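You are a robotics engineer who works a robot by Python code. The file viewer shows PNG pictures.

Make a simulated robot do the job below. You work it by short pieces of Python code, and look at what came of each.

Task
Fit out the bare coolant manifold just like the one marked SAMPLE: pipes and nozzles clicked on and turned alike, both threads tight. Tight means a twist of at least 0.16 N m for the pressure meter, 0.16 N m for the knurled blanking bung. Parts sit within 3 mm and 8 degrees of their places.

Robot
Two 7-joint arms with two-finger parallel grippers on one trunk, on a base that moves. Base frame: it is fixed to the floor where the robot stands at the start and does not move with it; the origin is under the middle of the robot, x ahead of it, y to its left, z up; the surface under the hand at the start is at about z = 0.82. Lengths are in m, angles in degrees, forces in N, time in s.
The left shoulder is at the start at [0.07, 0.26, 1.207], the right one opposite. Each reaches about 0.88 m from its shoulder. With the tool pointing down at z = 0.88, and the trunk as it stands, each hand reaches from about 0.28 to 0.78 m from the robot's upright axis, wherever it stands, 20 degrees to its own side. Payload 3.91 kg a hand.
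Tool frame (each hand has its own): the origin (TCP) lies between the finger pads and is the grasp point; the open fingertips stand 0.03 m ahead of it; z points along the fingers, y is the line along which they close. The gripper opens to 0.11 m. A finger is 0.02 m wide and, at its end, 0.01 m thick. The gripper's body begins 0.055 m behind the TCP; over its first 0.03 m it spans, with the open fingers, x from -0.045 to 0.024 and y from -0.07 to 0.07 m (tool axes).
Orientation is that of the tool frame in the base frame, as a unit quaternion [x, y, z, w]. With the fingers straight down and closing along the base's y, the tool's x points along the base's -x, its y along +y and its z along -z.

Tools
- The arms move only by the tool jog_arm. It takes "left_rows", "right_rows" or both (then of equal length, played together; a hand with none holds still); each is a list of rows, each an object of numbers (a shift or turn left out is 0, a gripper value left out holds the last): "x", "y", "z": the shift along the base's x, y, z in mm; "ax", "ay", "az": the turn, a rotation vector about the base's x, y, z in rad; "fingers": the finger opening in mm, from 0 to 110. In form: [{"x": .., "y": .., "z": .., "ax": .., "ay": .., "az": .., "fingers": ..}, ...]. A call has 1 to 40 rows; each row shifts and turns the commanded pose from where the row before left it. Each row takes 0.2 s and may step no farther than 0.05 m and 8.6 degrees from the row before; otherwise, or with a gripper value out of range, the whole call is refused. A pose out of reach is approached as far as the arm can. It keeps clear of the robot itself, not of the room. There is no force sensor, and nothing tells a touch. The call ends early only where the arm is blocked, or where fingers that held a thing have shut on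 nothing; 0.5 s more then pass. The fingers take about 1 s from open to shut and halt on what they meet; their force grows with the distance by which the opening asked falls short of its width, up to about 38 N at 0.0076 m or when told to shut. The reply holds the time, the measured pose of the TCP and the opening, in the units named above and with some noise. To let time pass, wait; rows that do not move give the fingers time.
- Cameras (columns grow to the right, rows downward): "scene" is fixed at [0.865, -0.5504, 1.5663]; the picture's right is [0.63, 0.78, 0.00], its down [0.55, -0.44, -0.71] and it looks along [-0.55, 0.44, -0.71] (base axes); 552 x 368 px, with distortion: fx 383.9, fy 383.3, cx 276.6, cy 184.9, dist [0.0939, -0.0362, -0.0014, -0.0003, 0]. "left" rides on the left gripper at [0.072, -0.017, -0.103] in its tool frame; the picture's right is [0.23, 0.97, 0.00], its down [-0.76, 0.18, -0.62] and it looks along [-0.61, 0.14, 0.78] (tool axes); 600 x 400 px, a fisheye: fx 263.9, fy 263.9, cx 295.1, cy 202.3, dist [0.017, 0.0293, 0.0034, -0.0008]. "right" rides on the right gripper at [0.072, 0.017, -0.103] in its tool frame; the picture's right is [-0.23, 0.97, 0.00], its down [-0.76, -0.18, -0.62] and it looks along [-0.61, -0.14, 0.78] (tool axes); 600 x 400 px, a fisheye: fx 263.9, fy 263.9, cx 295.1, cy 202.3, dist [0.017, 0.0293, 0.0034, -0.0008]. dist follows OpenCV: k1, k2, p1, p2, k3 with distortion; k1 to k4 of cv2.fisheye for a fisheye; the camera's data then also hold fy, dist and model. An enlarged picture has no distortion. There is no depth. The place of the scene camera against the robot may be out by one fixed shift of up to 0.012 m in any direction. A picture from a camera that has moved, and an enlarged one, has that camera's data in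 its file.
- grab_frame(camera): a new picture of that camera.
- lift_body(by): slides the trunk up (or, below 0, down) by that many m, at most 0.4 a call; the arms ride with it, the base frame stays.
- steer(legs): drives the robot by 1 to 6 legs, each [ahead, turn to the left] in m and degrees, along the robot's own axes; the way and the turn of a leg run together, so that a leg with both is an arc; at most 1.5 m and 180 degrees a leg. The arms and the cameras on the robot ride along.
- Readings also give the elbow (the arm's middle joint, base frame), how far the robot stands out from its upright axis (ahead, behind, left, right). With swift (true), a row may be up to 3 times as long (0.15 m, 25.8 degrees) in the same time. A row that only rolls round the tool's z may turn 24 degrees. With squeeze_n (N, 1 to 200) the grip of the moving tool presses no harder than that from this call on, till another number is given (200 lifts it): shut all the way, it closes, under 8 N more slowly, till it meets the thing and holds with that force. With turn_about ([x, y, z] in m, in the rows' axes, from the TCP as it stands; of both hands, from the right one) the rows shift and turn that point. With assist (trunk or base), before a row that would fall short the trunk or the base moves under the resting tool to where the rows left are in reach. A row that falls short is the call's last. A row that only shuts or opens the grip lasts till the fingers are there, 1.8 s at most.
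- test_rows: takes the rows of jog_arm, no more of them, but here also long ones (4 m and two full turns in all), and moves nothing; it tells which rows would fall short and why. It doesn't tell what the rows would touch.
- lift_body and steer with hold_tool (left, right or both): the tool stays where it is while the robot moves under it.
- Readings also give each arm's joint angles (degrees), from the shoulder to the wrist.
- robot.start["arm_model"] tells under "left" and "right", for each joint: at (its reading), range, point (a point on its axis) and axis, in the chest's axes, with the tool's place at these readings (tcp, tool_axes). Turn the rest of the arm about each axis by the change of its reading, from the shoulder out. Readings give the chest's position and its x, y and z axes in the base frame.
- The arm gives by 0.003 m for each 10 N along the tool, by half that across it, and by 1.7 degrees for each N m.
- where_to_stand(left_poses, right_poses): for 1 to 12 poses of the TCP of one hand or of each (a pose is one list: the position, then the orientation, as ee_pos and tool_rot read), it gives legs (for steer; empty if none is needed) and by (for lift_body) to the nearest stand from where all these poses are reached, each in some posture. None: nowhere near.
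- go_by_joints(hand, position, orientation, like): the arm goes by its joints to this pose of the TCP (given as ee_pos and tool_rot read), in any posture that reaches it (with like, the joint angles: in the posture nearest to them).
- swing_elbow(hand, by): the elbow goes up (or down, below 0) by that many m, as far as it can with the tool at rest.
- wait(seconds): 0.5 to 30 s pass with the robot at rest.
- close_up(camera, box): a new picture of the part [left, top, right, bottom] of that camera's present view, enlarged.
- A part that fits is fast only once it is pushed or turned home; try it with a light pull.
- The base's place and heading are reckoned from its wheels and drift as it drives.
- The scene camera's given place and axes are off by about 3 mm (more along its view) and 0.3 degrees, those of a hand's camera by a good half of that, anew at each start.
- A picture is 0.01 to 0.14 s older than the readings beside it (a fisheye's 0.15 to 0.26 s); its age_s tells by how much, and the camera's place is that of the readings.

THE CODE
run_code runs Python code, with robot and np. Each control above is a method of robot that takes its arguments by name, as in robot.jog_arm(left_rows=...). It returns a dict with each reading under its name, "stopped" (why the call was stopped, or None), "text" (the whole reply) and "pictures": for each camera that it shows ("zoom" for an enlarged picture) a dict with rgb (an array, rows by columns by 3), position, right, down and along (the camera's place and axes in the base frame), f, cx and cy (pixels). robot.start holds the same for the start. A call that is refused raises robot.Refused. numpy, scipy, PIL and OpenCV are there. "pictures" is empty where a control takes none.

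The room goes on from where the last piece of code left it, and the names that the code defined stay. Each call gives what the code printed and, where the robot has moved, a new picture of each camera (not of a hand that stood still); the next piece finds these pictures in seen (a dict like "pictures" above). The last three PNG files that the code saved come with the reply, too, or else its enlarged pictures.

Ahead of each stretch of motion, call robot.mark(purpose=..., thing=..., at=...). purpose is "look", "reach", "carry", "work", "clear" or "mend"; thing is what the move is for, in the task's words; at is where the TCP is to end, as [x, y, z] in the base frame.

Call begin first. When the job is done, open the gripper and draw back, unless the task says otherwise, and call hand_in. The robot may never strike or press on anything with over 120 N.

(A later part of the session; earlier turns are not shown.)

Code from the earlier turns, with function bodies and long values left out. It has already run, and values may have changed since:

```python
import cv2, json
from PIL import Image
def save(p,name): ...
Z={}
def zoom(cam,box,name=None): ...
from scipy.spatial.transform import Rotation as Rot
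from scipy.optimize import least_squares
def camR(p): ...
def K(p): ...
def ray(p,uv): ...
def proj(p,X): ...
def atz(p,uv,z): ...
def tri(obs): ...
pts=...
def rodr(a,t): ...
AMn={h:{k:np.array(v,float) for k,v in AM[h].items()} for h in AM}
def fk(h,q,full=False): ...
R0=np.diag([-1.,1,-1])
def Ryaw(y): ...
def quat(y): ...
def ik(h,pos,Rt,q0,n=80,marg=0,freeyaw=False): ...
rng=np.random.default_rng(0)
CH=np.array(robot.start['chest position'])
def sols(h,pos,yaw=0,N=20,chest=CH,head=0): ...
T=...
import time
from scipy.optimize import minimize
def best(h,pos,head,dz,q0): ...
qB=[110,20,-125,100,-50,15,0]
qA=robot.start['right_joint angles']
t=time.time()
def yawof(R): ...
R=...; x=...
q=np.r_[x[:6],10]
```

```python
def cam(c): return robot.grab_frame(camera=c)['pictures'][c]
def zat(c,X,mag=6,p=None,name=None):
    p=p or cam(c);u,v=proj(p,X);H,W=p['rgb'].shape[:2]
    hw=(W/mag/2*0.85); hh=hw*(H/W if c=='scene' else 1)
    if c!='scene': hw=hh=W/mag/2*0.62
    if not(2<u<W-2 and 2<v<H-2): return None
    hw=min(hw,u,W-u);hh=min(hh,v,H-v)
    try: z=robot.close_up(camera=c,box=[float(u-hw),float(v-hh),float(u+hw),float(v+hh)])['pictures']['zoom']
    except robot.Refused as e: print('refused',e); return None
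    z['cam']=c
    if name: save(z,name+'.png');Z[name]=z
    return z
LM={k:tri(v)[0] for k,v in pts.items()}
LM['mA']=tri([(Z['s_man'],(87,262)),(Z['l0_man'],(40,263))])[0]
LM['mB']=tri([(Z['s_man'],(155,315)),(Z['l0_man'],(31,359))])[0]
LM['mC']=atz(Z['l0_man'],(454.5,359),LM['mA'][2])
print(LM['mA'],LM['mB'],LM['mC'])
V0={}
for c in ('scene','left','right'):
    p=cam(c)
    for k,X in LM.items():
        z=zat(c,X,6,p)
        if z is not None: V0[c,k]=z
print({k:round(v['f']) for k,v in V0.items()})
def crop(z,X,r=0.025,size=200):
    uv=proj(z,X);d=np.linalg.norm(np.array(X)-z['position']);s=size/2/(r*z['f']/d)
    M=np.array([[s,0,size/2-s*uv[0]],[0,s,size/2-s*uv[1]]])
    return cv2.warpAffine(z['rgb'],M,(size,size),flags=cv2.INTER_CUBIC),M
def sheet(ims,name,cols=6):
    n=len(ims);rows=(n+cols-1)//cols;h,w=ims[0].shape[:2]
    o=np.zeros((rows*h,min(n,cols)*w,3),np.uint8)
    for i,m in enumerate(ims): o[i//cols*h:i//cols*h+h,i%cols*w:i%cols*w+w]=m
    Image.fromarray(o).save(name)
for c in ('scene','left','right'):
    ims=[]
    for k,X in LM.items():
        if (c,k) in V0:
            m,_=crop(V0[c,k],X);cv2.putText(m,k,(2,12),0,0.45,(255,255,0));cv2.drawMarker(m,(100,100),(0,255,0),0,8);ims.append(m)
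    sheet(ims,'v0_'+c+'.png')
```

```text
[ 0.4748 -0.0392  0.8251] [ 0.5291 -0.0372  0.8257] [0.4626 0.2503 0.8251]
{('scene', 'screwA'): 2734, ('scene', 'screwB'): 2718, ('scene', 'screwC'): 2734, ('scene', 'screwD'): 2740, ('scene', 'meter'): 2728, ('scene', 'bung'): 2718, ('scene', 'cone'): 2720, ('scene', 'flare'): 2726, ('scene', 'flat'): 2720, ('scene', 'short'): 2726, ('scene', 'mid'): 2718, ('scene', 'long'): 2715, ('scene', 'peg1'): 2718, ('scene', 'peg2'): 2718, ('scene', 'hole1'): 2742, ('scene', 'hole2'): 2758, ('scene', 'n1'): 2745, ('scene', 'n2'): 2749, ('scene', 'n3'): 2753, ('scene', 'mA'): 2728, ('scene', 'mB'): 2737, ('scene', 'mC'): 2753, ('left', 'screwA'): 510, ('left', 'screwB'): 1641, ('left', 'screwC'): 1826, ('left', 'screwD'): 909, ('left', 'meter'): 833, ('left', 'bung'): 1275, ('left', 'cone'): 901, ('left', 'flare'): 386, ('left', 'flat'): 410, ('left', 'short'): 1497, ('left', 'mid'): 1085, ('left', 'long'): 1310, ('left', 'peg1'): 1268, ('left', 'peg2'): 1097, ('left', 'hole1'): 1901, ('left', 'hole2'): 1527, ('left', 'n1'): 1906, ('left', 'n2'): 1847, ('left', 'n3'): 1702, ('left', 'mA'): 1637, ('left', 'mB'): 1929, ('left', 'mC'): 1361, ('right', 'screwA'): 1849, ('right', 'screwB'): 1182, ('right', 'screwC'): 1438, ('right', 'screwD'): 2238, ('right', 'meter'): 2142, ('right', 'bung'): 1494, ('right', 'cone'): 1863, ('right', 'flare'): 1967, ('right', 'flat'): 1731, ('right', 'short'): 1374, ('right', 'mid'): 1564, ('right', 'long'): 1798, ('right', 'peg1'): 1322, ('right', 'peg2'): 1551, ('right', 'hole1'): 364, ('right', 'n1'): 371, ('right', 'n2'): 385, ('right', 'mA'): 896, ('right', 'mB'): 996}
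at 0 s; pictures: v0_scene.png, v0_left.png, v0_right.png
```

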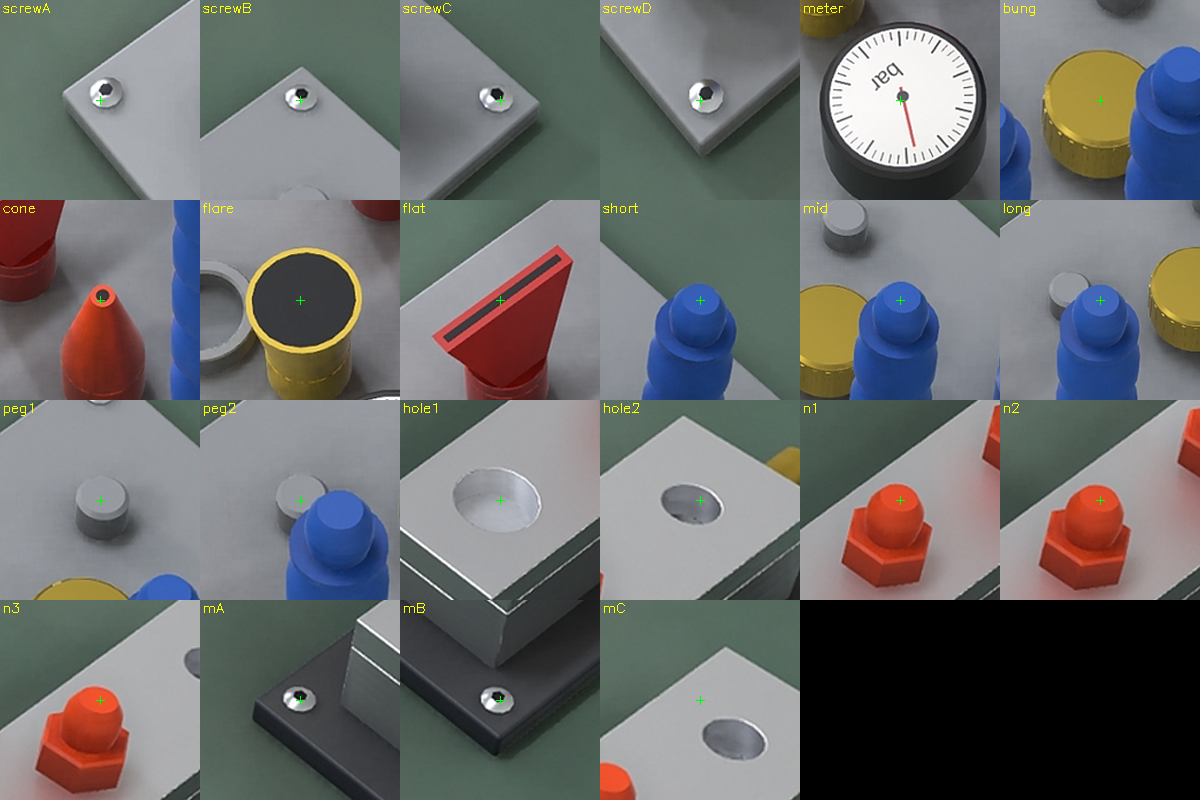

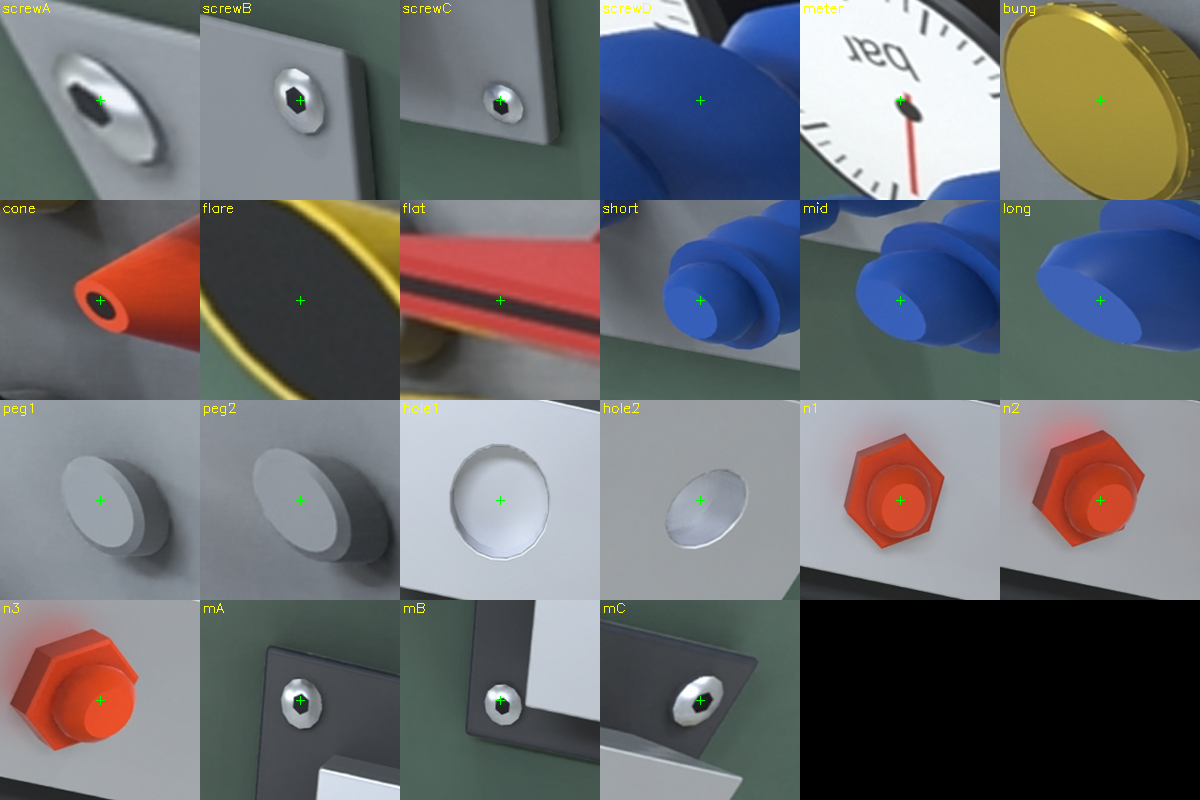

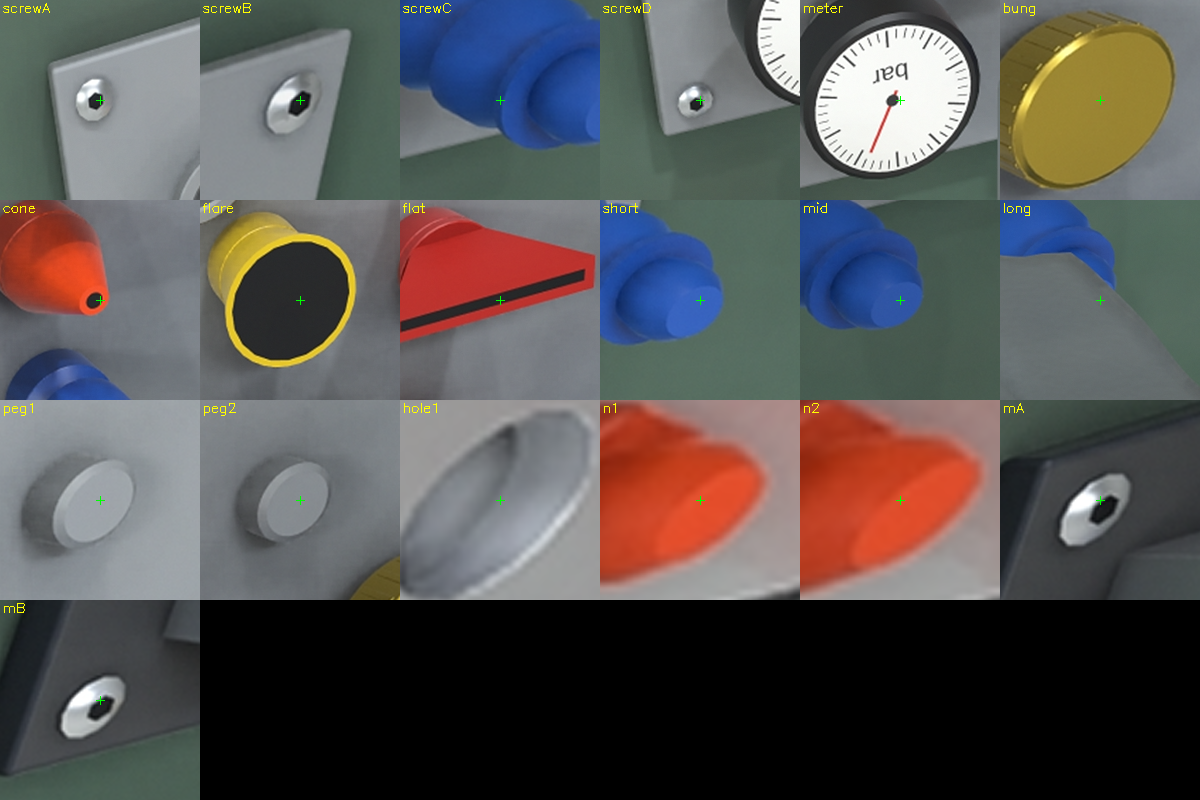

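```python
from scipy.ndimage import map_coordinates, gaussian_filter
def rect(z,X,r,size=200):
    g=(np.arange(size)-(size-1)/2)*(2*r/size)
    gx,gy=np.meshgrid(g,-g)
    P=np.c_[X[0]+gx.ravel(),X[1]+gy.ravel(),np.full(size*size,X[2])]
    uv=proj(z,P).astype(np.float32).reshape(size,size,2)
    return cv2.remap(z['rgb'],uv[...,0],uv[...,1],cv2.INTER_CUBIC,borderMode=cv2.BORDER_REPLICATE)
def fitcirc(z,X,rad,search=0.004,rtol=0.12,size=200,sat=3.0):
    r=rad*1.2+search+0.001;im=rect(z,X,r,size);s=2*r/size;c0=(size-1)/2
    f=im.astype(np.float32);sg=max(1.0,0.00012/s)
    gx=gaussian_filter(f,(sg,sg,0),order=(0,1,0))*sg;gy=gaussian_filter(f,(sg,sg,0),order=(1,0,0))*sg
    Jxx=(gx*gx).sum(2);Jyy=(gy*gy).sum(2);Jxy=(gx*gy).sum(2);mag=np.sqrt(Jxx+Jyy)+1e-6
    w=(mag/(mag+sat))/mag**2;C=(Jxx-Jyy)*w;S_=2*Jxy*w
    bestv=(-9,);yy,xx=np.mgrid[:size,:size];msk=np.hypot(xx-c0,yy-c0)<=search/s
    for rp in np.arange(rad*(1-rtol)/s,rad*(1+rtol)/s+0.01,1.0):
        n=int(rp+3);ky,kx=np.mgrid[-n:n+1,-n:n+1];ring=np.exp(-(np.hypot(kx,ky)-rp)**2/1.0);ring/=ring.sum();a=np.arctan2(ky,kx)
        sc=cv2.filter2D(C,-1,(ring*np.cos(2*a)).astype(np.float32))+cv2.filter2D(S_,-1,(ring*np.sin(2*a)).astype(np.float32))
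        sc[~msk]=-9;i=np.unravel_index(sc.argmax(),sc.shape)
        if sc[i]>bestv[0]: bestv=(sc[i],i[1],i[0],rp)
    x=np.array(bestv[1:],float);th=np.linspace(0,2*np.pi,90,endpoint=False)
    for it in range(2):
        d=np.arange(-3,3.01,0.2)*sg;rr=x[2]+d
        px=x[0]+np.outer(np.cos(th),rr);py=x[1]+np.outer(np.sin(th),rr)
        v=map_coordinates(Jxx,[py,px],order=3)*np.cos(th)[:,None]**2+map_coordinates(Jyy,[py,px],order=3)*np.sin(th)[:,None]**2+2*map_coordinates(Jxy,[py,px],order=3)*(np.sin(th)*np.cos(th))[:,None]
        j=v.argmax(1);ok=(j>0)&(j<len(d)-1);E=np.c_[px[np.arange(90),j],py[np.arange(90),j]][ok]
        if len(E)<8: break
        x=least_squares(lambda x:np.hypot(E[:,0]-x[0],E[:,1]-x[1])-x[2],x,loss='cauchy',f_scale=0.6*sg).x
    vis=im.copy()
    for t in th[::3]: cv2.circle(vis,(int(round((x[0]+x[2]*np.cos(t))*16)),int(round((x[1]+x[2]*np.sin(t))*16))),12,(0,255,0),-1,cv2.LINE_AA,4)
    P=np.array([X[0]+(x[0]-c0)*s,X[1]-(x[1]-c0)*s,X[2]])
    return P,x[2]*s,bestv[0],vis
RAD=dict(meter=0.0178,bung=0.0138,cone=0.0018,flare=0.0125,short=0.0045,mid=0.0045,long=0.0045,peg1=0.0056,peg2=0.0056,hole1=0.0108,hole2=0.007,n1=0.0045,n2=0.0045,n3=0.0045)
for k in ('screwA','screwB','screwC','screwD','mA','mB','mC','mD'): RAD[k]=0.0018
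F0={};ims={}
for (c,k),z in V0.items():
    if k not in RAD: continue
    P,r,sc,vis=fitcirc(z,LM[k],RAD[k],search=0.003,rtol=0.07 if RAD[k]>0.01 else 0.15)
    F0[c,k]=(P,r,sc);cv2.putText(vis,f'{k} r{r*1000:.2f} s{sc:.2f}',(2,12),0,0.45,(255,255,0));ims.setdefault(c,[]).append(vis)
for c in ims: sheet(ims[c],'f0_'+c+'.png')
```

```text
at 0 s; pictures: f0_scene.png, f0_left.png, f0_right.png
```

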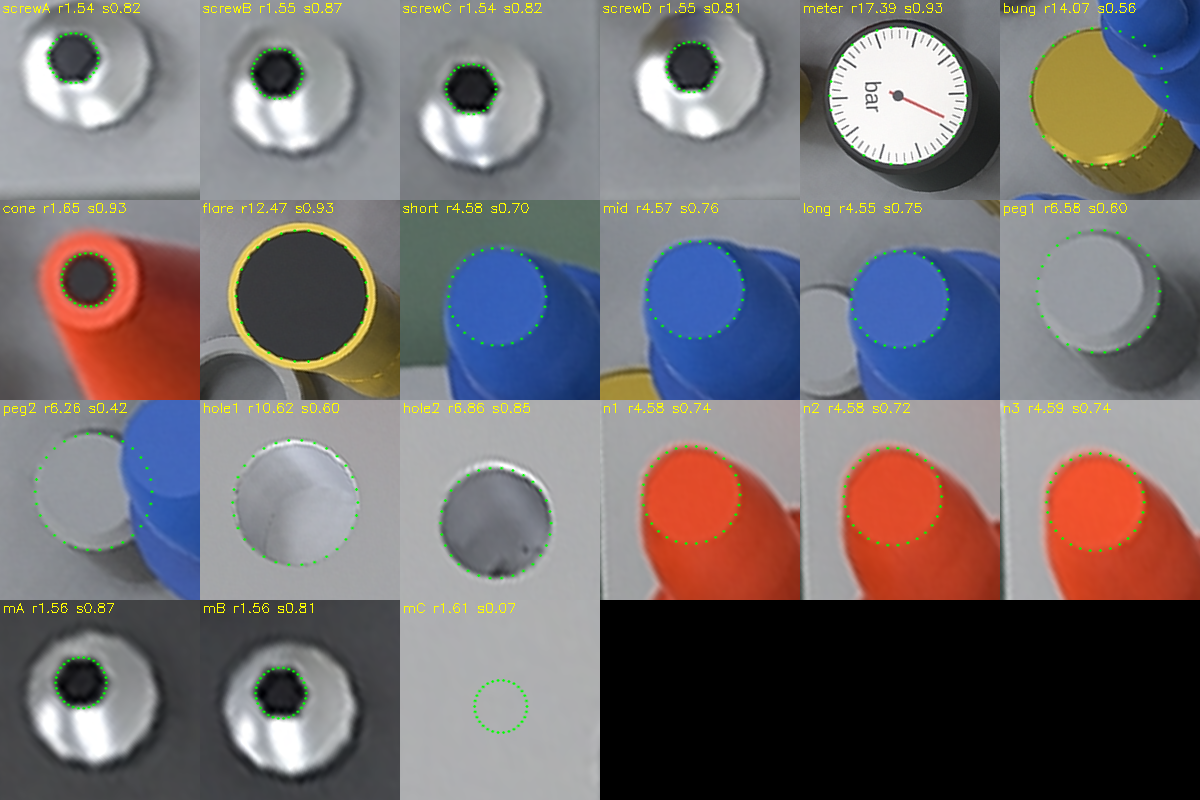

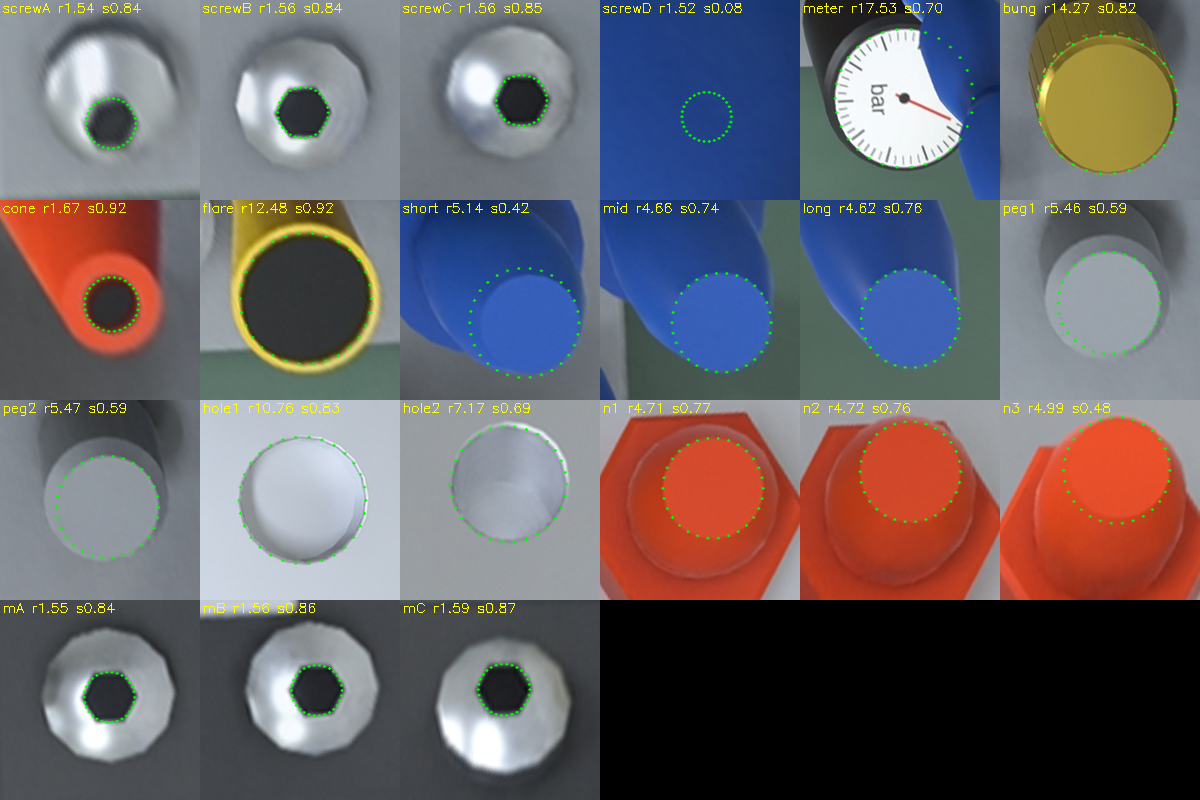

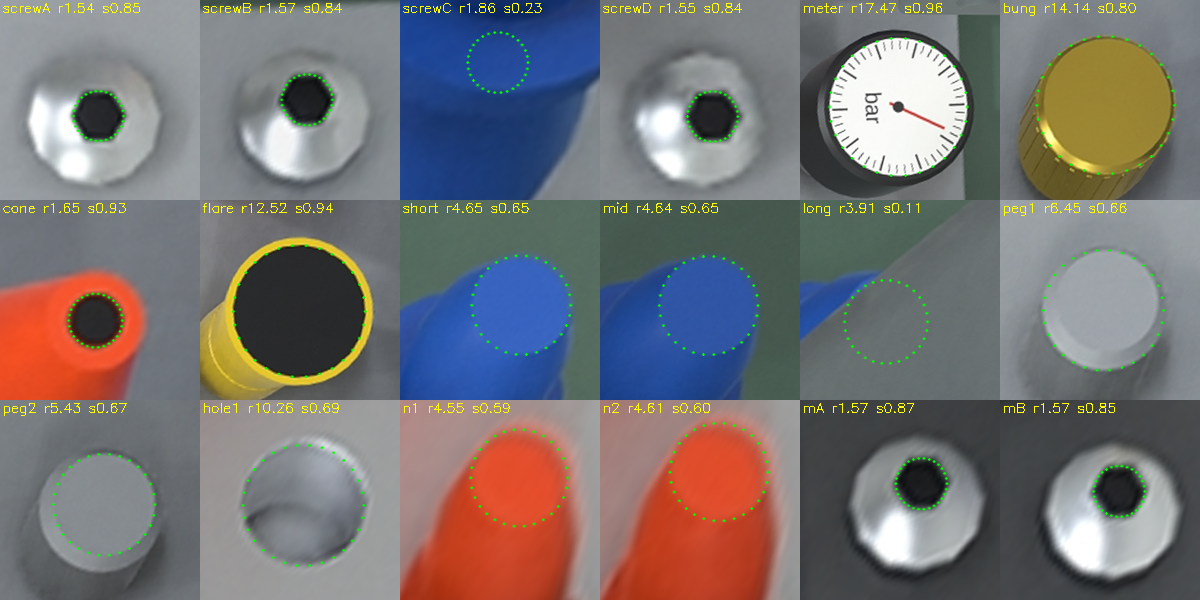

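```python
RAD.update(meter=0.0175,bung=0.0130,cone=0.00166,flare=0.0125,short=0.0046,mid=0.0046,long=0.0046,peg1=0.00545,peg2=0.00545,hole1=0.0107,hole2=0.007,n1=0.0046,n2=0.0046,n3=0.0046)
for k in ('screwA','screwB','screwC','screwD','mA','mB','mC','mD'): RAD[k]=0.00156
def orth(R):
    u,_,vt=np.linalg.svd(R);return u@vt
VIEWS=[]
CAL={c:np.zeros(6) for c in ('scene','left','right')};EP=np.zeros(3);EPOCH=0
def corr_pose(pos,R,d):
    return pos+R@d[:3],R@Rot.from_rotvec(d[3:]).as_matrix()
def cor(z,c=None,extra=None):
    c=c or z['cam'];d=CAL[c]+(0 if extra is None else extra)
    pos,R=corr_pose(np.array(z['position']),orth(camR(z)),d)
    o=dict(z);o.update(position=pos,right=R[:,0],down=R[:,1],along=R[:,2]);return o
def measure(c,zs,search=0.004,name=None,add=True,minsc=0.5):
    obs={};ims=[]
    for k,z in zs.items():
        if z is None or k not in RAD: continue
        zc=cor(z,c);P,r,sc,vis=fitcirc(zc,LM[k],RAD[k],search=search,rtol=0.02)
        ok=sc>(0.72 if RAD[k]<0.002 else minsc) and abs(r/RAD[k]-1)<0.05
        if ok:
            d=camR(zc).T@(P-zc['position']);obs[k]=d/np.linalg.norm(d)
        cv2.putText(vis,f'{k} r{r*1000:.2f} s{sc:.2f}'+('' if ok else ' X'),(2,12),0,0.45,(255,255,0));
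        cv2.putText(vis,'%.2f %.2f'%tuple((P-LM[k])[:2]*1000),(2,194),0,0.45,(255,255,0));ims.append(vis);z0=z
    v=dict(cam=c,pos=np.array(z0['position']),R=orth(camR(z0)),obs=obs,ep=EPOCH)
    if add: VIEWS.append(v)
    if name: sheet(ims,name+'.png')
    return v
SIG=dict(hole1=0.0003,hole2=0.0003,bung=0.00025,peg1=0.0002,peg2=0.0002)
VP=np.r_[[0.0003]*3,[np.radians(0.05)]*3]
def BA(verbose=True):
    global EP
    ks=sorted({k for v in VIEWS for k in v['obs']});cs=list(CAL);nv=len(VIEWS);ki={k:i for i,k in enumerate(ks)}
    pri={'scene':np.r_[[0.007]*3,[np.radians(0.3)]*3],'left':np.r_[[0.002]*3,[np.radians(0.2)]*3],'right':np.r_[[0.002]*3,[np.radians(0.2)]*3]}
    L0=np.array([LM[k] for k in ks])
    def un(x): return x[:18].reshape(3,6),x[18:21],x[21:21+6*nv].reshape(nv,6),x[21+6*nv:].reshape(-1,3)
    pre=[(np.array([ki[k] for k in v['obs']],int),np.array(list(v['obs'].values())).reshape(-1,3),np.array([SIG.get(k,0.0001) for k in v['obs']])) for v in VIEWS]
    def res(x,det=False):
        cal,ep,vd,Lm=un(x);r=[];dd=[]
        for i,v in enumerate(VIEWS):
            pos,R=corr_pose(v['pos'],v['R'],cal[cs.index(v['cam'])]+vd[i]*(v['cam']!='scene'))
            if v['ep']!=EPOCH and v['cam']!='scene':
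                Rz=Rot.from_rotvec([0,0,ep[2]]).as_matrix();pos=Rz@pos+[ep[0],ep[1],0];R=Rz@R
            idx,D,sg=pre[i];e=np.cross(Lm[idx]-pos,D@R.T);r.append((e/sg[:,None]).ravel());dd.append(np.linalg.norm(e,axis=1)*1000)
        if det: return dd
        r=np.concatenate(r);r=np.sign(r)*np.sqrt(2*4*(np.sqrt(1+r*r/4)-1))
        ex=[]
        for g in (('screwA','screwB','screwC','screwD'),('mA','mB','mC','mD'),('n1','n2','n3'),('hole1','hole2')):
            zz=np.array([Lm[ki[k],2] for k in g if k in ki]);ex+=list((zz-zz.mean())/0.00005)
        g=lambda k:Lm[ki[k]]
        ex+=list((g('n1')+g('n3')-2*g('n2'))[:2]/0.0001)
        return np.r_[r,np.concatenate([cal[i]/pri[c] for i,c in enumerate(cs)]),ep/[0.01,0.01,0.03],(vd/VP).ravel(),ex,((Lm-L0)/0.05).ravel()]
    x0=np.r_[np.concatenate([CAL[c] for c in cs]),EP,np.concatenate([v.get('d',np.zeros(6)) for v in VIEWS]),L0.ravel()]
    s=least_squares(res,x0,x_scale=0.001,max_nfev=25);cal,EP,vd,Lm=un(s.x)
    sd=un(np.sqrt(np.diag(np.linalg.inv(s.jac.T@s.jac))))
    for i,c in enumerate(cs): CAL[c]=cal[i].copy()
    for k in ks: LM[k]=Lm[ki[k]].copy()
    for i,v in enumerate(VIEWS): v['d']=vd[i].copy()
    print('cost',round(s.cost,1),'EP',EP)
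    for i,c in enumerate(cs): print(c,(cal[i,:3]*1000).round(2),np.degrees(cal[i,3:]).round(3),'sd',(sd[0][i,:3]*1000).round(2))
    if verbose:
        for v,d in zip(VIEWS,res(s.x,True)):
            if len(d): print(v['cam'],len(d),'rms %.2f'%np.sqrt((d**2).mean()),'max',list(v['obs'])[d.argmax()],d.max().round(2),(v['d'][:3]*1000).round(2),np.degrees(v['d'][3:]).round(3))
        for k in ks: print(k,LM[k],(sd[3][ki[k]]*1000).round(2))
for c in CAL: measure(c,{k:z for (cc,k),z in V0.items() if cc==c})
t=time.time();BA();print(time.time()-t)
```

```text
cost 7.1 EP [-0.  0. -0.]
scene [-3.56 -5.09 -6.15] [-0.262  0.118 -0.294] sd [1.92 1.76 3.59]
left [-0.47 -1.45  0.97] [-0.053 -0.255 -0.043] sd [1.81 1.46 1.52]
right [ 0.99  0.81 -0.51] [ 0.005  0.049 -0.055] sd [1.79 1.47 1.46]
scene 19 rms 0.08 max hole1 0.29 [-0.  0. -0.] [-0.  0.  0.]
left 20 rms 0.04 max hole1 0.09 [-0.01 -0.03  0.02] [-0.003 -0.016 -0.003]
right 16 rms 0.06 max hole1 0.2 [ 0.02  0.02 -0.01] [ 0.     0.003 -0.003]
bung [ 0.5208 -0.2119  0.8496] [1.52 1.44 2.5 ]
cone [ 0.535  -0.3005  0.8692] [1.54 1.47 2.4 ]
flare [ 0.5238 -0.3441  0.8611] [1.53 1.53 2.44]
hole1 [ 0.5008 -0.0074  0.8587] [1.57 1.91 2.49]
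hole2 [0.4918 0.2128 0.8587] [1.77 2.87 2.49]
long [ 0.5708 -0.295   0.979 ] [1.6  1.47 1.96]
mA [ 0.4752 -0.0405  0.8296] [1.52 1.78 2.59]
mB [ 0.5292 -0.0383  0.8296] [1.59 1.8  2.59]
mC [0.4635 0.2437 0.8296] [1.78 3.   2.59]
meter [ 0.5732 -0.3548  0.8662] [1.64 1.57 2.42]
mid [ 0.5683 -0.235   0.9391] [1.59 1.43 2.11]
n1 [0.4986 0.0477 0.8808] [1.59 2.1  2.37]
n2 [0.4964 0.1027 0.8808] [1.64 2.33 2.38]
n3 [0.4941 0.1578 0.8808] [1.69 2.58 2.38]
peg1 [ 0.4899 -0.178   0.8381] [1.48 1.47 2.55]
peg2 [ 0.4924 -0.238   0.8381] [1.49 1.43 2.55]
screwA [ 0.4695 -0.386   0.8296] [1.5  1.63 2.58]
screwB [ 0.4598 -0.1522  0.8296] [1.47 1.5  2.58]
screwC [ 0.5937 -0.1467  0.8296] [1.69 1.54 2.58]
screwD [ 0.6032 -0.3805  0.8295] [1.73 1.65 2.58]
short [ 0.5659 -0.175   0.899 ] [1.6  1.48 2.28]
0.15981078147888184
at 0 s; pictures: none, as the robot has not moved
```

```python
HC={}
for h in ('left','right'):
    p=robot.start['pictures'][h]
    s=1 if h=='left' else -1
    al=np.array([-0.6070,0.1433*s,0.7817]);rt=np.array([0.2298*s,0.9732,0]);dn=np.cross(al,rt)
    HC[h]=(np.array([0.072,-0.017*s,-0.103]),orth(np.stack([rt,dn,al],1)))
    Rt=orth(camR(p))@HC[h][1].T
    print(Rot.from_matrix(Rt).as_quat(),Rt.T@(p['position']-robot.start[h+'_ee_pos']))
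def vcam(h,pos,Rt):
    p=dict(robot.start['pictures'][h]);R=Rt@HC[h][1];p.update(position=pos+Rt@HC[h][0],right=R[:,0],down=R[:,1],along=R[:,2]);return p
from scipy.ndimage import distance_transform_edt
mk=np.zeros((400,600),np.uint8);cv2.circle(mk,(295,202),310,1,-1);mk[0]=mk[-1]=0;mk[:,0]=mk[:,-1]=0
cv2.fillPoly(mk,[np.array([(35,400),(75,250),(105,200),(158,148),(195,124),(205,128),(200,165),(172,220),(400,258),(382,180),(395,165),(450,240),(455,262),(475,265),(525,400)])],0)
DT=distance_transform_edt(mk)
def vismarg(p,X):
    uv=np.atleast_2d(proj(p,X));return map_coordinates(DT,[uv[:,1],uv[:,0]],order=1,cval=0)
HEAD=28;Rh=Rot.from_euler('z',HEAD,degrees=True).as_matrix();ch=CH+[0,0,0.17]
tg=np.array([LM['hole1'],LM['hole2'],LM['n2']+[0,0,0.17],LM['n3']+[0,0,0.13],[0.83,-0.245,1.12],[0.83,-0.1,0.9],[0.835,-0.36,0.93]])
qL=np.array(robot.start['left_joint angles']);lo,hi=AMn['left']['range'].T
cand=[]
for i in range(40000):
    pos=np.array([rng.uniform(0.3,0.62),rng.uniform(0.13,0.35),rng.uniform(0.95,1.15)])
    rv=rng.uniform(-1.6,1.6,3);Rt=Rot.from_rotvec(rv).as_matrix()@R0
    p=vcam('left',Rh@pos,Rh@Rt)
    m=vismarg(p,tg).min()
    if m<25: continue
    q,ok=ik('left',pos-ch,Rt,[90,20,-110,100,-50,0,-150],marg=10,n=30)
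    if ok: cand.append((np.linalg.norm(rv)+2*np.linalg.norm(p['position']-LM['n2']),m,pos,rv,q,p['position']))
cand.sort(key=lambda c:c[0])
for c in cand[:12]: print(round(c[0],2),round(c[1]),c[2].round(3),c[3].round(2),c[4].round(),c[5].round(3))
```

```text
[0.0009 1.     0.0009 0.0001] [ 0.0735 -0.0164 -0.103 ]
[-0.0003  1.      0.0004 -0.0007] [ 0.075   0.0174 -0.1022]
2.16 29 [0.603 0.157 1.132] [-0.84  0.65  0.34] [  94.   25. -132.   60.   -0.   75. -161.] [0.422 0.478 1.24 ]
2.22 36 [0.591 0.274 1.121] [-0.79  0.6   0.18] [  84.   30. -137.   40.   55.   96. -126.] [0.355 0.575 1.229]
2.25 31 [0.598 0.298 1.135] [-0.75  0.63  0.1 ] [  87.   29. -137.   37.   39.  103. -143.] [0.356 0.6   1.244]
2.26 33 [0.56  0.207 1.11 ] [-0.85  0.71  0.38] [  94.   33. -136.   68.    2.   75. -162.] [0.366 0.508 1.216]
2.39 26 [0.603 0.178 1.061] [-0.92  0.93  0.4 ] [  72.   15. -121.   23.   -2.  104. -159.] [0.431 0.522 1.156]
2.39 30 [0.614 0.193 1.117] [-1.28  0.31  0.05] [  80.   32. -126.   54.   39.   73. -161.] [0.364 0.528 1.177]
2.4 28 [0.555 0.133 1.057] [-1.5   0.24  0.06] [  71.   29. -134.   61.   60.   54. -161.] [0.328 0.448 1.094]
2.4 36 [0.506 0.158 1.   ] [-1.4   0.49  0.29] [  66.   34. -130.   67.   44.   59. -161.] [0.289 0.452 1.06 ]
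2.41 33 [0.557 0.218 1.103] [-0.79  0.95  0.43] [  88.   29. -132.   56.   -6.   91. -160.] [0.384 0.529 1.206]
2.43 27 [0.519 0.303 0.982] [-1.29  0.14  0.08] [  63.   40. -136.   48.   66.   66. -162.] [0.216 0.566 1.038]
2.44 27 [0.54  0.215 0.99 ] [-1.03  0.96  0.36] [  64.   23. -118.   33.   10.  100. -160.] [0.354 0.534 1.076]
2.45 27 [0.521 0.152 1.13 ] [-1.16  0.6   0.59] [  88.   46. -122.   94.    5.   46. -157.] [0.326 0.441 1.221]
at 0 s; pictures: none, as the robot has not moved
```

```python
ST=robot.start
def upd(r,show=True):
    global ST
    ST=r
    if show:
        print('stopped:',r['stopped'],'t',r['clock'],'chest',r.get('chest position'))
        h='right';R=Rot.from_quat(r[h+'_tool_rot']).as_matrix()
        print(' pos',r[h+'_ee_pos'],'yaw %.2f'%(yawof(R)%360),'tilt',np.degrees(R[:2,2]).round(2),'w',r[h+'_gripper_width'],'q',r[h+'_joint angles'])
    return r
robot.mark(purpose='reach',thing='knurled blanking bung',at=[0.521,-0.212,0.87])
r=upd(robot.lift_body(by=0.17,hold_tool='both'));print(r['text'])
pk=np.array([0.52,0.20,1.03]);rvk=np.array([-1.35,0.45,0.25])
Rt=Rot.from_rotvec(rvk).as_matrix()@R0
print(vismarg(vcam('left',Rh@pk,Rh@Rt),tg),ik('left',pk-ch,Rt,[90,20,-110,100,-50,0,-150],marg=10))
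d=(pk-ST['left_ee_pos'])*1000;n=11
rowsL=[dict(x=d[0]/n,y=d[1]/n,z=d[2]/n,ax=rvk[0]/n,ay=rvk[1]/n,az=rvk[2]/n) for i in range(n)]
print(robot.test_rows(left_rows=rowsL)['text'])
```

```text
stopped: None t 3.1 chest [-0.0003, -0.0006, 1.3765]
 pos [0.4521, -0.465, 1.1693] yaw 359.89 tilt [0. 0.] w 0.1098 q [-37.7, 135.5, 11.7, 111.6, -45.3, 20.3, 140.4]
clock: 3.1
left_ee_pos: [0.5281, 0.0085, 1.0713]
left_tool_rot: [0.0, 1.0, 0.001, 0.0]
left_gripper_width: 0.1101
left_joint angles: [111.5, -10.6, -138.9, 87.3, -37.7, 23.3, -170.4]
left_elbow: [0.418, 0.1721, 1.4904]
right_ee_pos: [0.4521, -0.465, 1.1693]
right_tool_rot: [0.001, 1.0, 0.0, 0.0]
right_gripper_width: 0.1098
right_joint angles: [-37.7, 135.5, 11.7, 111.6, -45.3, 20.3, 140.4]
right_elbow: [0.2611, -0.5196, 1.5732]
trunk travel left (down, up): [-0.887, 0.053]
robot x, y, heading: [0.0002, 0.0002, 0.1]
stands out: [0.573, 0.284, 0.326, 0.603]
chest position: [-0.0003, -0.0006, 1.3765]
chest axes: [[1.0, 0.0, -0.0002], [0.0, 1.0, 0.0003], [0.0002, -0.0003, 1.0]]
[86.0662 49.8814 52.0393 74.6464 59.3932 39.2106 68.8382] (array([  72.1969,   38.1701, -133.4675,   68.0982,   45.0442,   61.6033, -160.3733]), True)
left hand would fall short: row 4, 5, 6, 7, 8, 9, 10, 11 (row 4: joint 3, 7 at its end (1 is at the shoulder); short by 0.015 m and 6.0 degrees; another posture of the arm reaches the last pose; with assist the robot looks for a place from which the rows are in reach)
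at 3 s; pictures: scene
```

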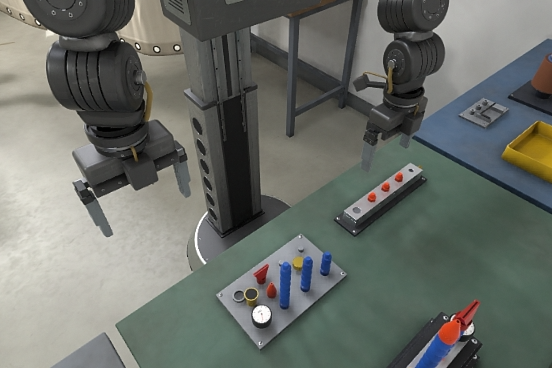

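```python
qk=np.array([72.2,38.2,-133.5,68.1,45.0,61.6,-160.4]);q0=np.array(ST['left_joint angles']);ch=np.array(ST['chest position'])
for s in np.linspace(0,1,6):
    p,R=fk('left',q0+(qk-q0)*s);print((p+ch).round(3),R[:,2].round(2))
pb=Rh.T@np.array([0.50,-0.212,1.08]);print(pb)
d=(pb-ST['right_ee_pos'])*1000
print(robot.test_rows(right_rows=[dict(x=d[0],y=d[1],z=d[2],az=np.radians(157)),dict(z=-210),dict(z=100),dict(x=80,y=190)])['text'])
qR=np.array(ST['right_joint angles'])
for seed in ([100,60,-125,120,-60,0,-30],[80,60,-100,120,-70,0,-30]):
    qq,ok=ik('right',pb-ch,Ryaw(157),seed,marg=10);print(qq.round(),ok)
    for s in np.linspace(0,1,9):
        p,R,P,A=fk('right',qR+(qq-qR)*s,True);print((p+ch).round(3),R[:,2].round(2),(P[3]+ch).round(2))
```

```text
[0.527 0.009 1.072] [-0.  0. -1.]
[ 0.519 -0.012  1.051] [-0.21 -0.34 -0.92]
[ 0.526 -0.005  1.047] [-0.31 -0.62 -0.72]
[0.538 0.035 1.046] [-0.3  -0.82 -0.49]
[0.54  0.107 1.04 ] [-0.24 -0.93 -0.28]
[0.519 0.2   1.028] [-0.17 -0.97 -0.15]
[ 0.3419 -0.4219  1.08  ]
right hand would fall short: row 2, 3, 4 (row 2: joint 1 at its end (1 is at the shoulder); short by 0.104 m and 0.0 degrees; another posture of the arm reaches the last pose; with assist the robot looks for a place from which the rows are in reach)
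[ 111.   70. -126.  134.  -74.   -6.   -6.] True
[ 0.453 -0.466  1.17 ] [-0.  0. -1.] [ 0.26 -0.52  1.58]
[ 0.394 -0.552  1.192] [ 0.06 -0.04 -1.  ] [ 0.17 -0.56  1.58]
[ 0.332 -0.587  1.173] [ 0.08 -0.   -1.  ] [ 0.1  -0.6   1.55]
[ 0.293 -0.576  1.129] [ 0.09  0.09 -0.99] [ 0.06 -0.62  1.5 ]
[ 0.281 -0.533  1.084] [ 0.08  0.2  -0.98] [ 0.05 -0.64  1.43]
[ 0.29  -0.478  1.054] [ 0.04  0.28 -0.96] [ 0.07 -0.64  1.38]
[ 0.306 -0.432  1.045] [-0.    0.28 -0.96] [ 0.12 -0.64  1.36]
[ 0.324 -0.411  1.054] [-0.03  0.18 -0.98] [ 0.18 -0.63  1.37]
[ 0.342 -0.422  1.08 ] [ 0. -0. -1.] [ 0.22 -0.61  1.42]
[ 111.   70. -126.  134.  -74.   -6.   -6.] True
[ 0.453 -0.466  1.17 ] [-0.  0. -1.] [ 0.26 -0.52  1.58]
[ 0.394 -0.552  1.192] [ 0.06 -0.04 -1.  ] [ 0.17 -0.56  1.58]
[ 0.332 -0.587  1.173] [ 0.08 -0.   -1.  ] [ 0.1  -0.6   1.55]
[ 0.293 -0.576  1.129] [ 0.09  0.09 -0.99] [ 0.06 -0.62  1.5 ]
[ 0.281 -0.533  1.084] [ 0.08  0.2  -0.98] [ 0.05 -0.64  1.43]
[ 0.29  -0.478  1.055] [ 0.04  0.27 -0.96] [ 0.07 -0.64  1.38]
[ 0.306 -0.432  1.046] [-0.    0.27 -0.96] [ 0.12 -0.64  1.36]
[ 0.324 -0.411  1.054] [-0.03  0.18 -0.98] [ 0.18 -0.63  1.37]
[ 0.342 -0.422  1.08 ] [-0.  0. -1.] [ 0.22 -0.61  1.41]
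at 3 s; pictures: scene
```

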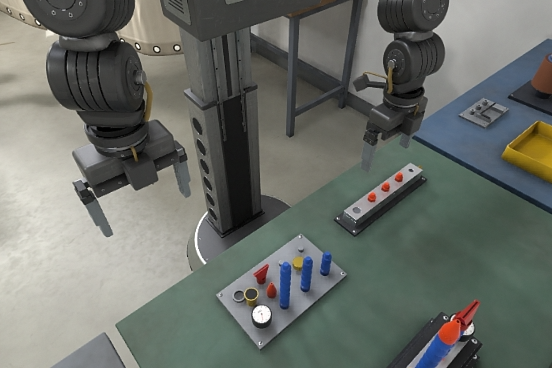

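```python
robot.mark(purpose='clear',thing='left hand, out of the way of the bare coolant manifold',at=pk.tolist())
r=upd(robot.go_by_joints(hand='left',position=pk.tolist(),orientation=Rot.from_matrix(Rt).as_quat().tolist(),like=qk.tolist()))
print(r['left_ee_pos'],r['left_joint angles'],r['left_elbow'],r['stands out'])
assert r['stopped'] is None
pb=Rh.T@np.array([0.505,-0.215,1.04])
qq,ok=ik('right',pb-ch,Ryaw(157),[90,60,-120,120,-60,0,-30],marg=15);print(qq,ok)
robot.mark(purpose='reach',thing='knurled blanking bung',at=[0.521,-0.212,0.87])
r=upd(robot.go_by_joints(hand='right',position=pb.tolist(),orientation=quat(157),like=qq.tolist()))
print(r['text'])
```

```text
stopped: None t 5.5 chest [-0.0002, -0.0006, 1.3761]
 pos [0.4535, -0.4652, 1.1706] yaw 359.89 tilt [0. 0.] w 0.1098 q [-37.5, 135.6, 11.7, 111.7, -45.4, 20.4, 140.5]
[0.5201, 0.2009, 1.0308] [72.6, 38.1, -134.0, 68.2, 45.6, 61.3, -159.9] [0.3602, 0.4753, 1.2634] [0.599, 0.284, 0.556, 0.602]
[ 102.6527   69.761  -125.0241  129.      -69.      -10.6652  -11.1128] False
stopped: None t 10.7 chest [0.0007, 0.0002, 1.3816]
 pos [0.3455, -0.4268, 1.0393] yaw 157.16 tilt [-0.11  0.02] w 0.1098 q [98.8, 70.5, -120.6, 128.7, -70.5, -11.2, -11.7]
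clock: 10.7
left_ee_pos: [0.5198, 0.2007, 1.0305]
left_tool_rot: [-0.115, 0.75, -0.618, -0.205]
left_gripper_width: 0.1101
left_joint angles: [71.8, 37.9, -133.4, 67.4, 45.6, 61.7, -159.9]
left_elbow: [0.3623, 0.4729, 1.2618]
right_ee_pos: [0.3455, -0.4268, 1.0393]
right_tool_rot: [0.98, -0.198, -0.001, 0.0]
right_gripper_width: 0.1098
right_joint angles: [98.8, 70.5, -120.6, 128.7, -70.5, -11.2, -11.7]
right_elbow: [0.223, -0.6086, 1.3872]
trunk travel left (down, up): [-0.887, 0.053]
robot x, y, heading: [0.0002, 0.0002, 0.1]
stands out: [0.599, 0.284, 0.555, 0.684]
chest position: [0.0007, 0.0002, 1.3816]
chest axes: [[1.0, 0.0, -0.0002], [0.0, 1.0, 0.0001], [0.0002, -0.0001, 1.0]]
at 11 s; pictures: scene, right, left
```

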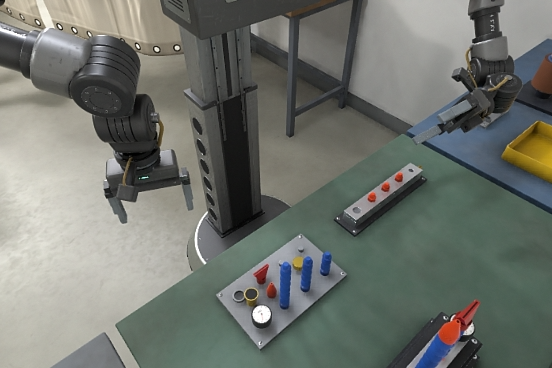

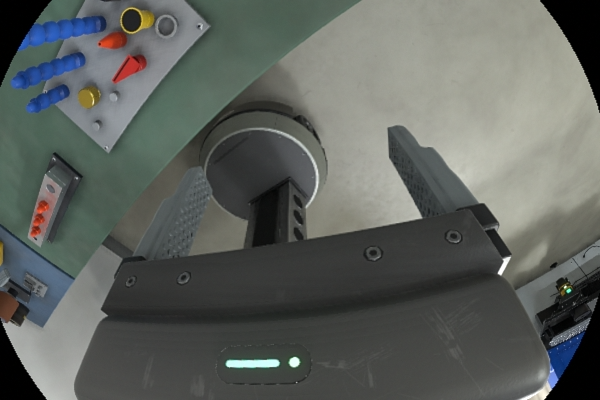

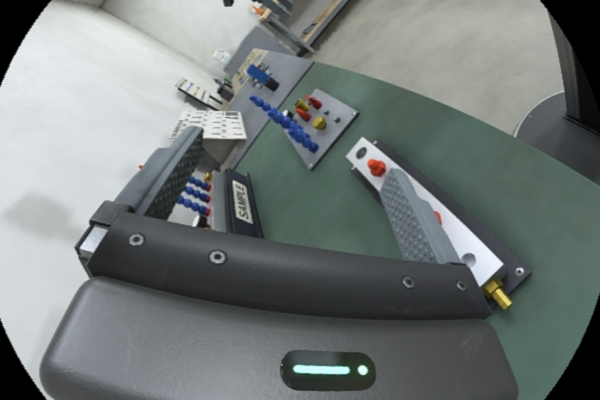

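```python
LM['mD']=LM['mC']+LM['mB']-LM['mA']
GONE=set()
def survey(c,keys=None,search=0.004,name=None,add=True):
    p=cor(cam(c),c);zs={}
    for k in (keys or [k for k in LM if k in RAD and k not in GONE]):
        uv=proj(p,LM[k])
        if c!='scene' and np.hypot(uv[0]-295,uv[1]-202)>305: continue
        d=np.linalg.norm(LM[k]-p['position']);mag=min(6,0.7*d/(RAD[k]*1.2+search+0.001))
        z=zat(c,LM[k],mag,p)
        if z is not None: zs[k]=z
    v=measure(c,zs,search,name,add);v['zs']=zs;return v
v=survey('right',name='sv_r');v=survey('left',name='sv_l')
zoom('left',[130,150,270,250],'l1_samp')
BA()
r=upd(robot.steer(legs=[[0,28]]));print(r['text'])
```

```text
l1_samp 3.63 times; it has an f, cx and cy of its own 957.3 (600, 600, 3)
cost 31.4 EP [ 0. -0.  0.]
scene [-3.64 -7.03 -6.6 ] [-0.31   0.06  -0.321] sd [0.85 0.91 0.86]
left [-1.   -1.25 -0.5 ] [-0.058 -0.247 -0.092] sd [0.53 0.53 0.66]
right [ 0.61  1.07 -2.24] [-0.065 -0.103  0.058] sd [0.28 0.49 0.53]
scene 19 rms 0.09 max hole1 0.27 [ 0.  0. -0.] [-0.  0.  0.]
left 20 rms 0.04 max n1 0.07 [-0.09 -0.04 -0.01] [ 0.013 -0.031 -0.   ]
right 16 rms 0.08 max hole1 0.24 [ 0.05  0.09 -0.1 ] [ 0.001  0.136 -0.146]
right 9 rms 0.09 max screwC 0.15 [-0.04 -0.06  0.05] [-0.005 -0.143  0.149]
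left 9 rms 0.08 max hole2 0.19 [ 0.06  0.02 -0.  ] [-0.017  0.016 -0.006]
bung [ 0.5202 -0.2126  0.8513] [0.4  0.33 0.45]
cone [ 0.5344 -0.301   0.871 ] [0.35 0.29 0.43]
flare [ 0.5232 -0.3447  0.863 ] [0.33 0.28 0.45]
hole1 [ 0.5    -0.0084  0.8606] [0.56 0.44 0.42]
hole2 [0.4909 0.2113 0.8606] [0.76 0.56 0.42]
long [ 0.5701 -0.2954  0.9808] [0.37 0.34 0.46]
mA [ 0.4746 -0.0414  0.8315] [0.52 0.36 0.39]
mB [ 0.5285 -0.0392  0.8315] [0.52 0.39 0.38]
mC [0.4627 0.2422 0.8315] [0.78 0.52 0.39]
meter [ 0.5726 -0.3553  0.8681] [0.35 0.32 0.45]
mid [ 0.5676 -0.2355  0.9409] [0.38 0.33 0.44]
n1 [0.4978 0.0466 0.8827] [0.59 0.43 0.38]
n2 [0.4956 0.1015 0.8827] [0.65 0.47 0.38]
n3 [0.4933 0.1565 0.8827] [0.71 0.51 0.38]
peg1 [ 0.4893 -0.1787  0.84  ] [0.42 0.32 0.45]
peg2 [ 0.4918 -0.2386  0.84  ] [0.39 0.31 0.47]
screwA [ 0.469  -0.3865  0.8315] [0.32 0.27 0.42]
screwB [ 0.4592 -0.153   0.8315] [0.43 0.29 0.41]
screwC [ 0.5929 -0.1474  0.8315] [0.45 0.38 0.42]
screwD [ 0.6027 -0.381   0.8315] [0.38 0.35 0.42]
short [ 0.5652 -0.1756  0.9009] [0.42 0.35 0.42]
stopped: None t 13.0 chest [0.0005, 0.001, 1.3794]
 pos [0.5056, -0.2144, 1.0389] yaw 185.27 tilt [-0.23 -0.01] w 0.1098 q [98.8, 70.5, -120.5, 128.8, -70.6, -11.2, -11.6]
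clock: 13.0
left_ee_pos: [0.3644, 0.4216, 1.0296]
left_tool_rot: [-0.294, 0.699, -0.649, -0.05]
left_gripper_width: 0.1101
left_joint angles: [71.8, 37.9, -133.4, 67.4, 45.6, 61.7, -159.9]
left_elbow: [0.0968, 0.5887, 1.2617]
right_ee_pos: [0.5056, -0.2144, 1.0389]
right_tool_rot: [0.999, 0.046, -0.002, 0.0]
right_gripper_width: 0.1098
right_joint angles: [98.8, 70.5, -120.5, 128.8, -70.6, -11.2, -11.6]
right_elbow: [0.4833, -0.4344, 1.3863]
trunk travel left (down, up): [-0.89, 0.05]
robot x, y, heading: [-0.0016, -0.0017, 28.1]
stands out: [0.6, 0.284, 0.556, 0.683]
chest position: [0.0005, 0.001, 1.3794]
chest axes: [[0.8827, 0.4699, -0.0002], [-0.4699, 0.8827, -0.0006], [-0.0001, 0.0006, 1.0]]
at 13 s; pictures: scene, right, left, sv_r.png, sv_l.png, l1_samp.png
```

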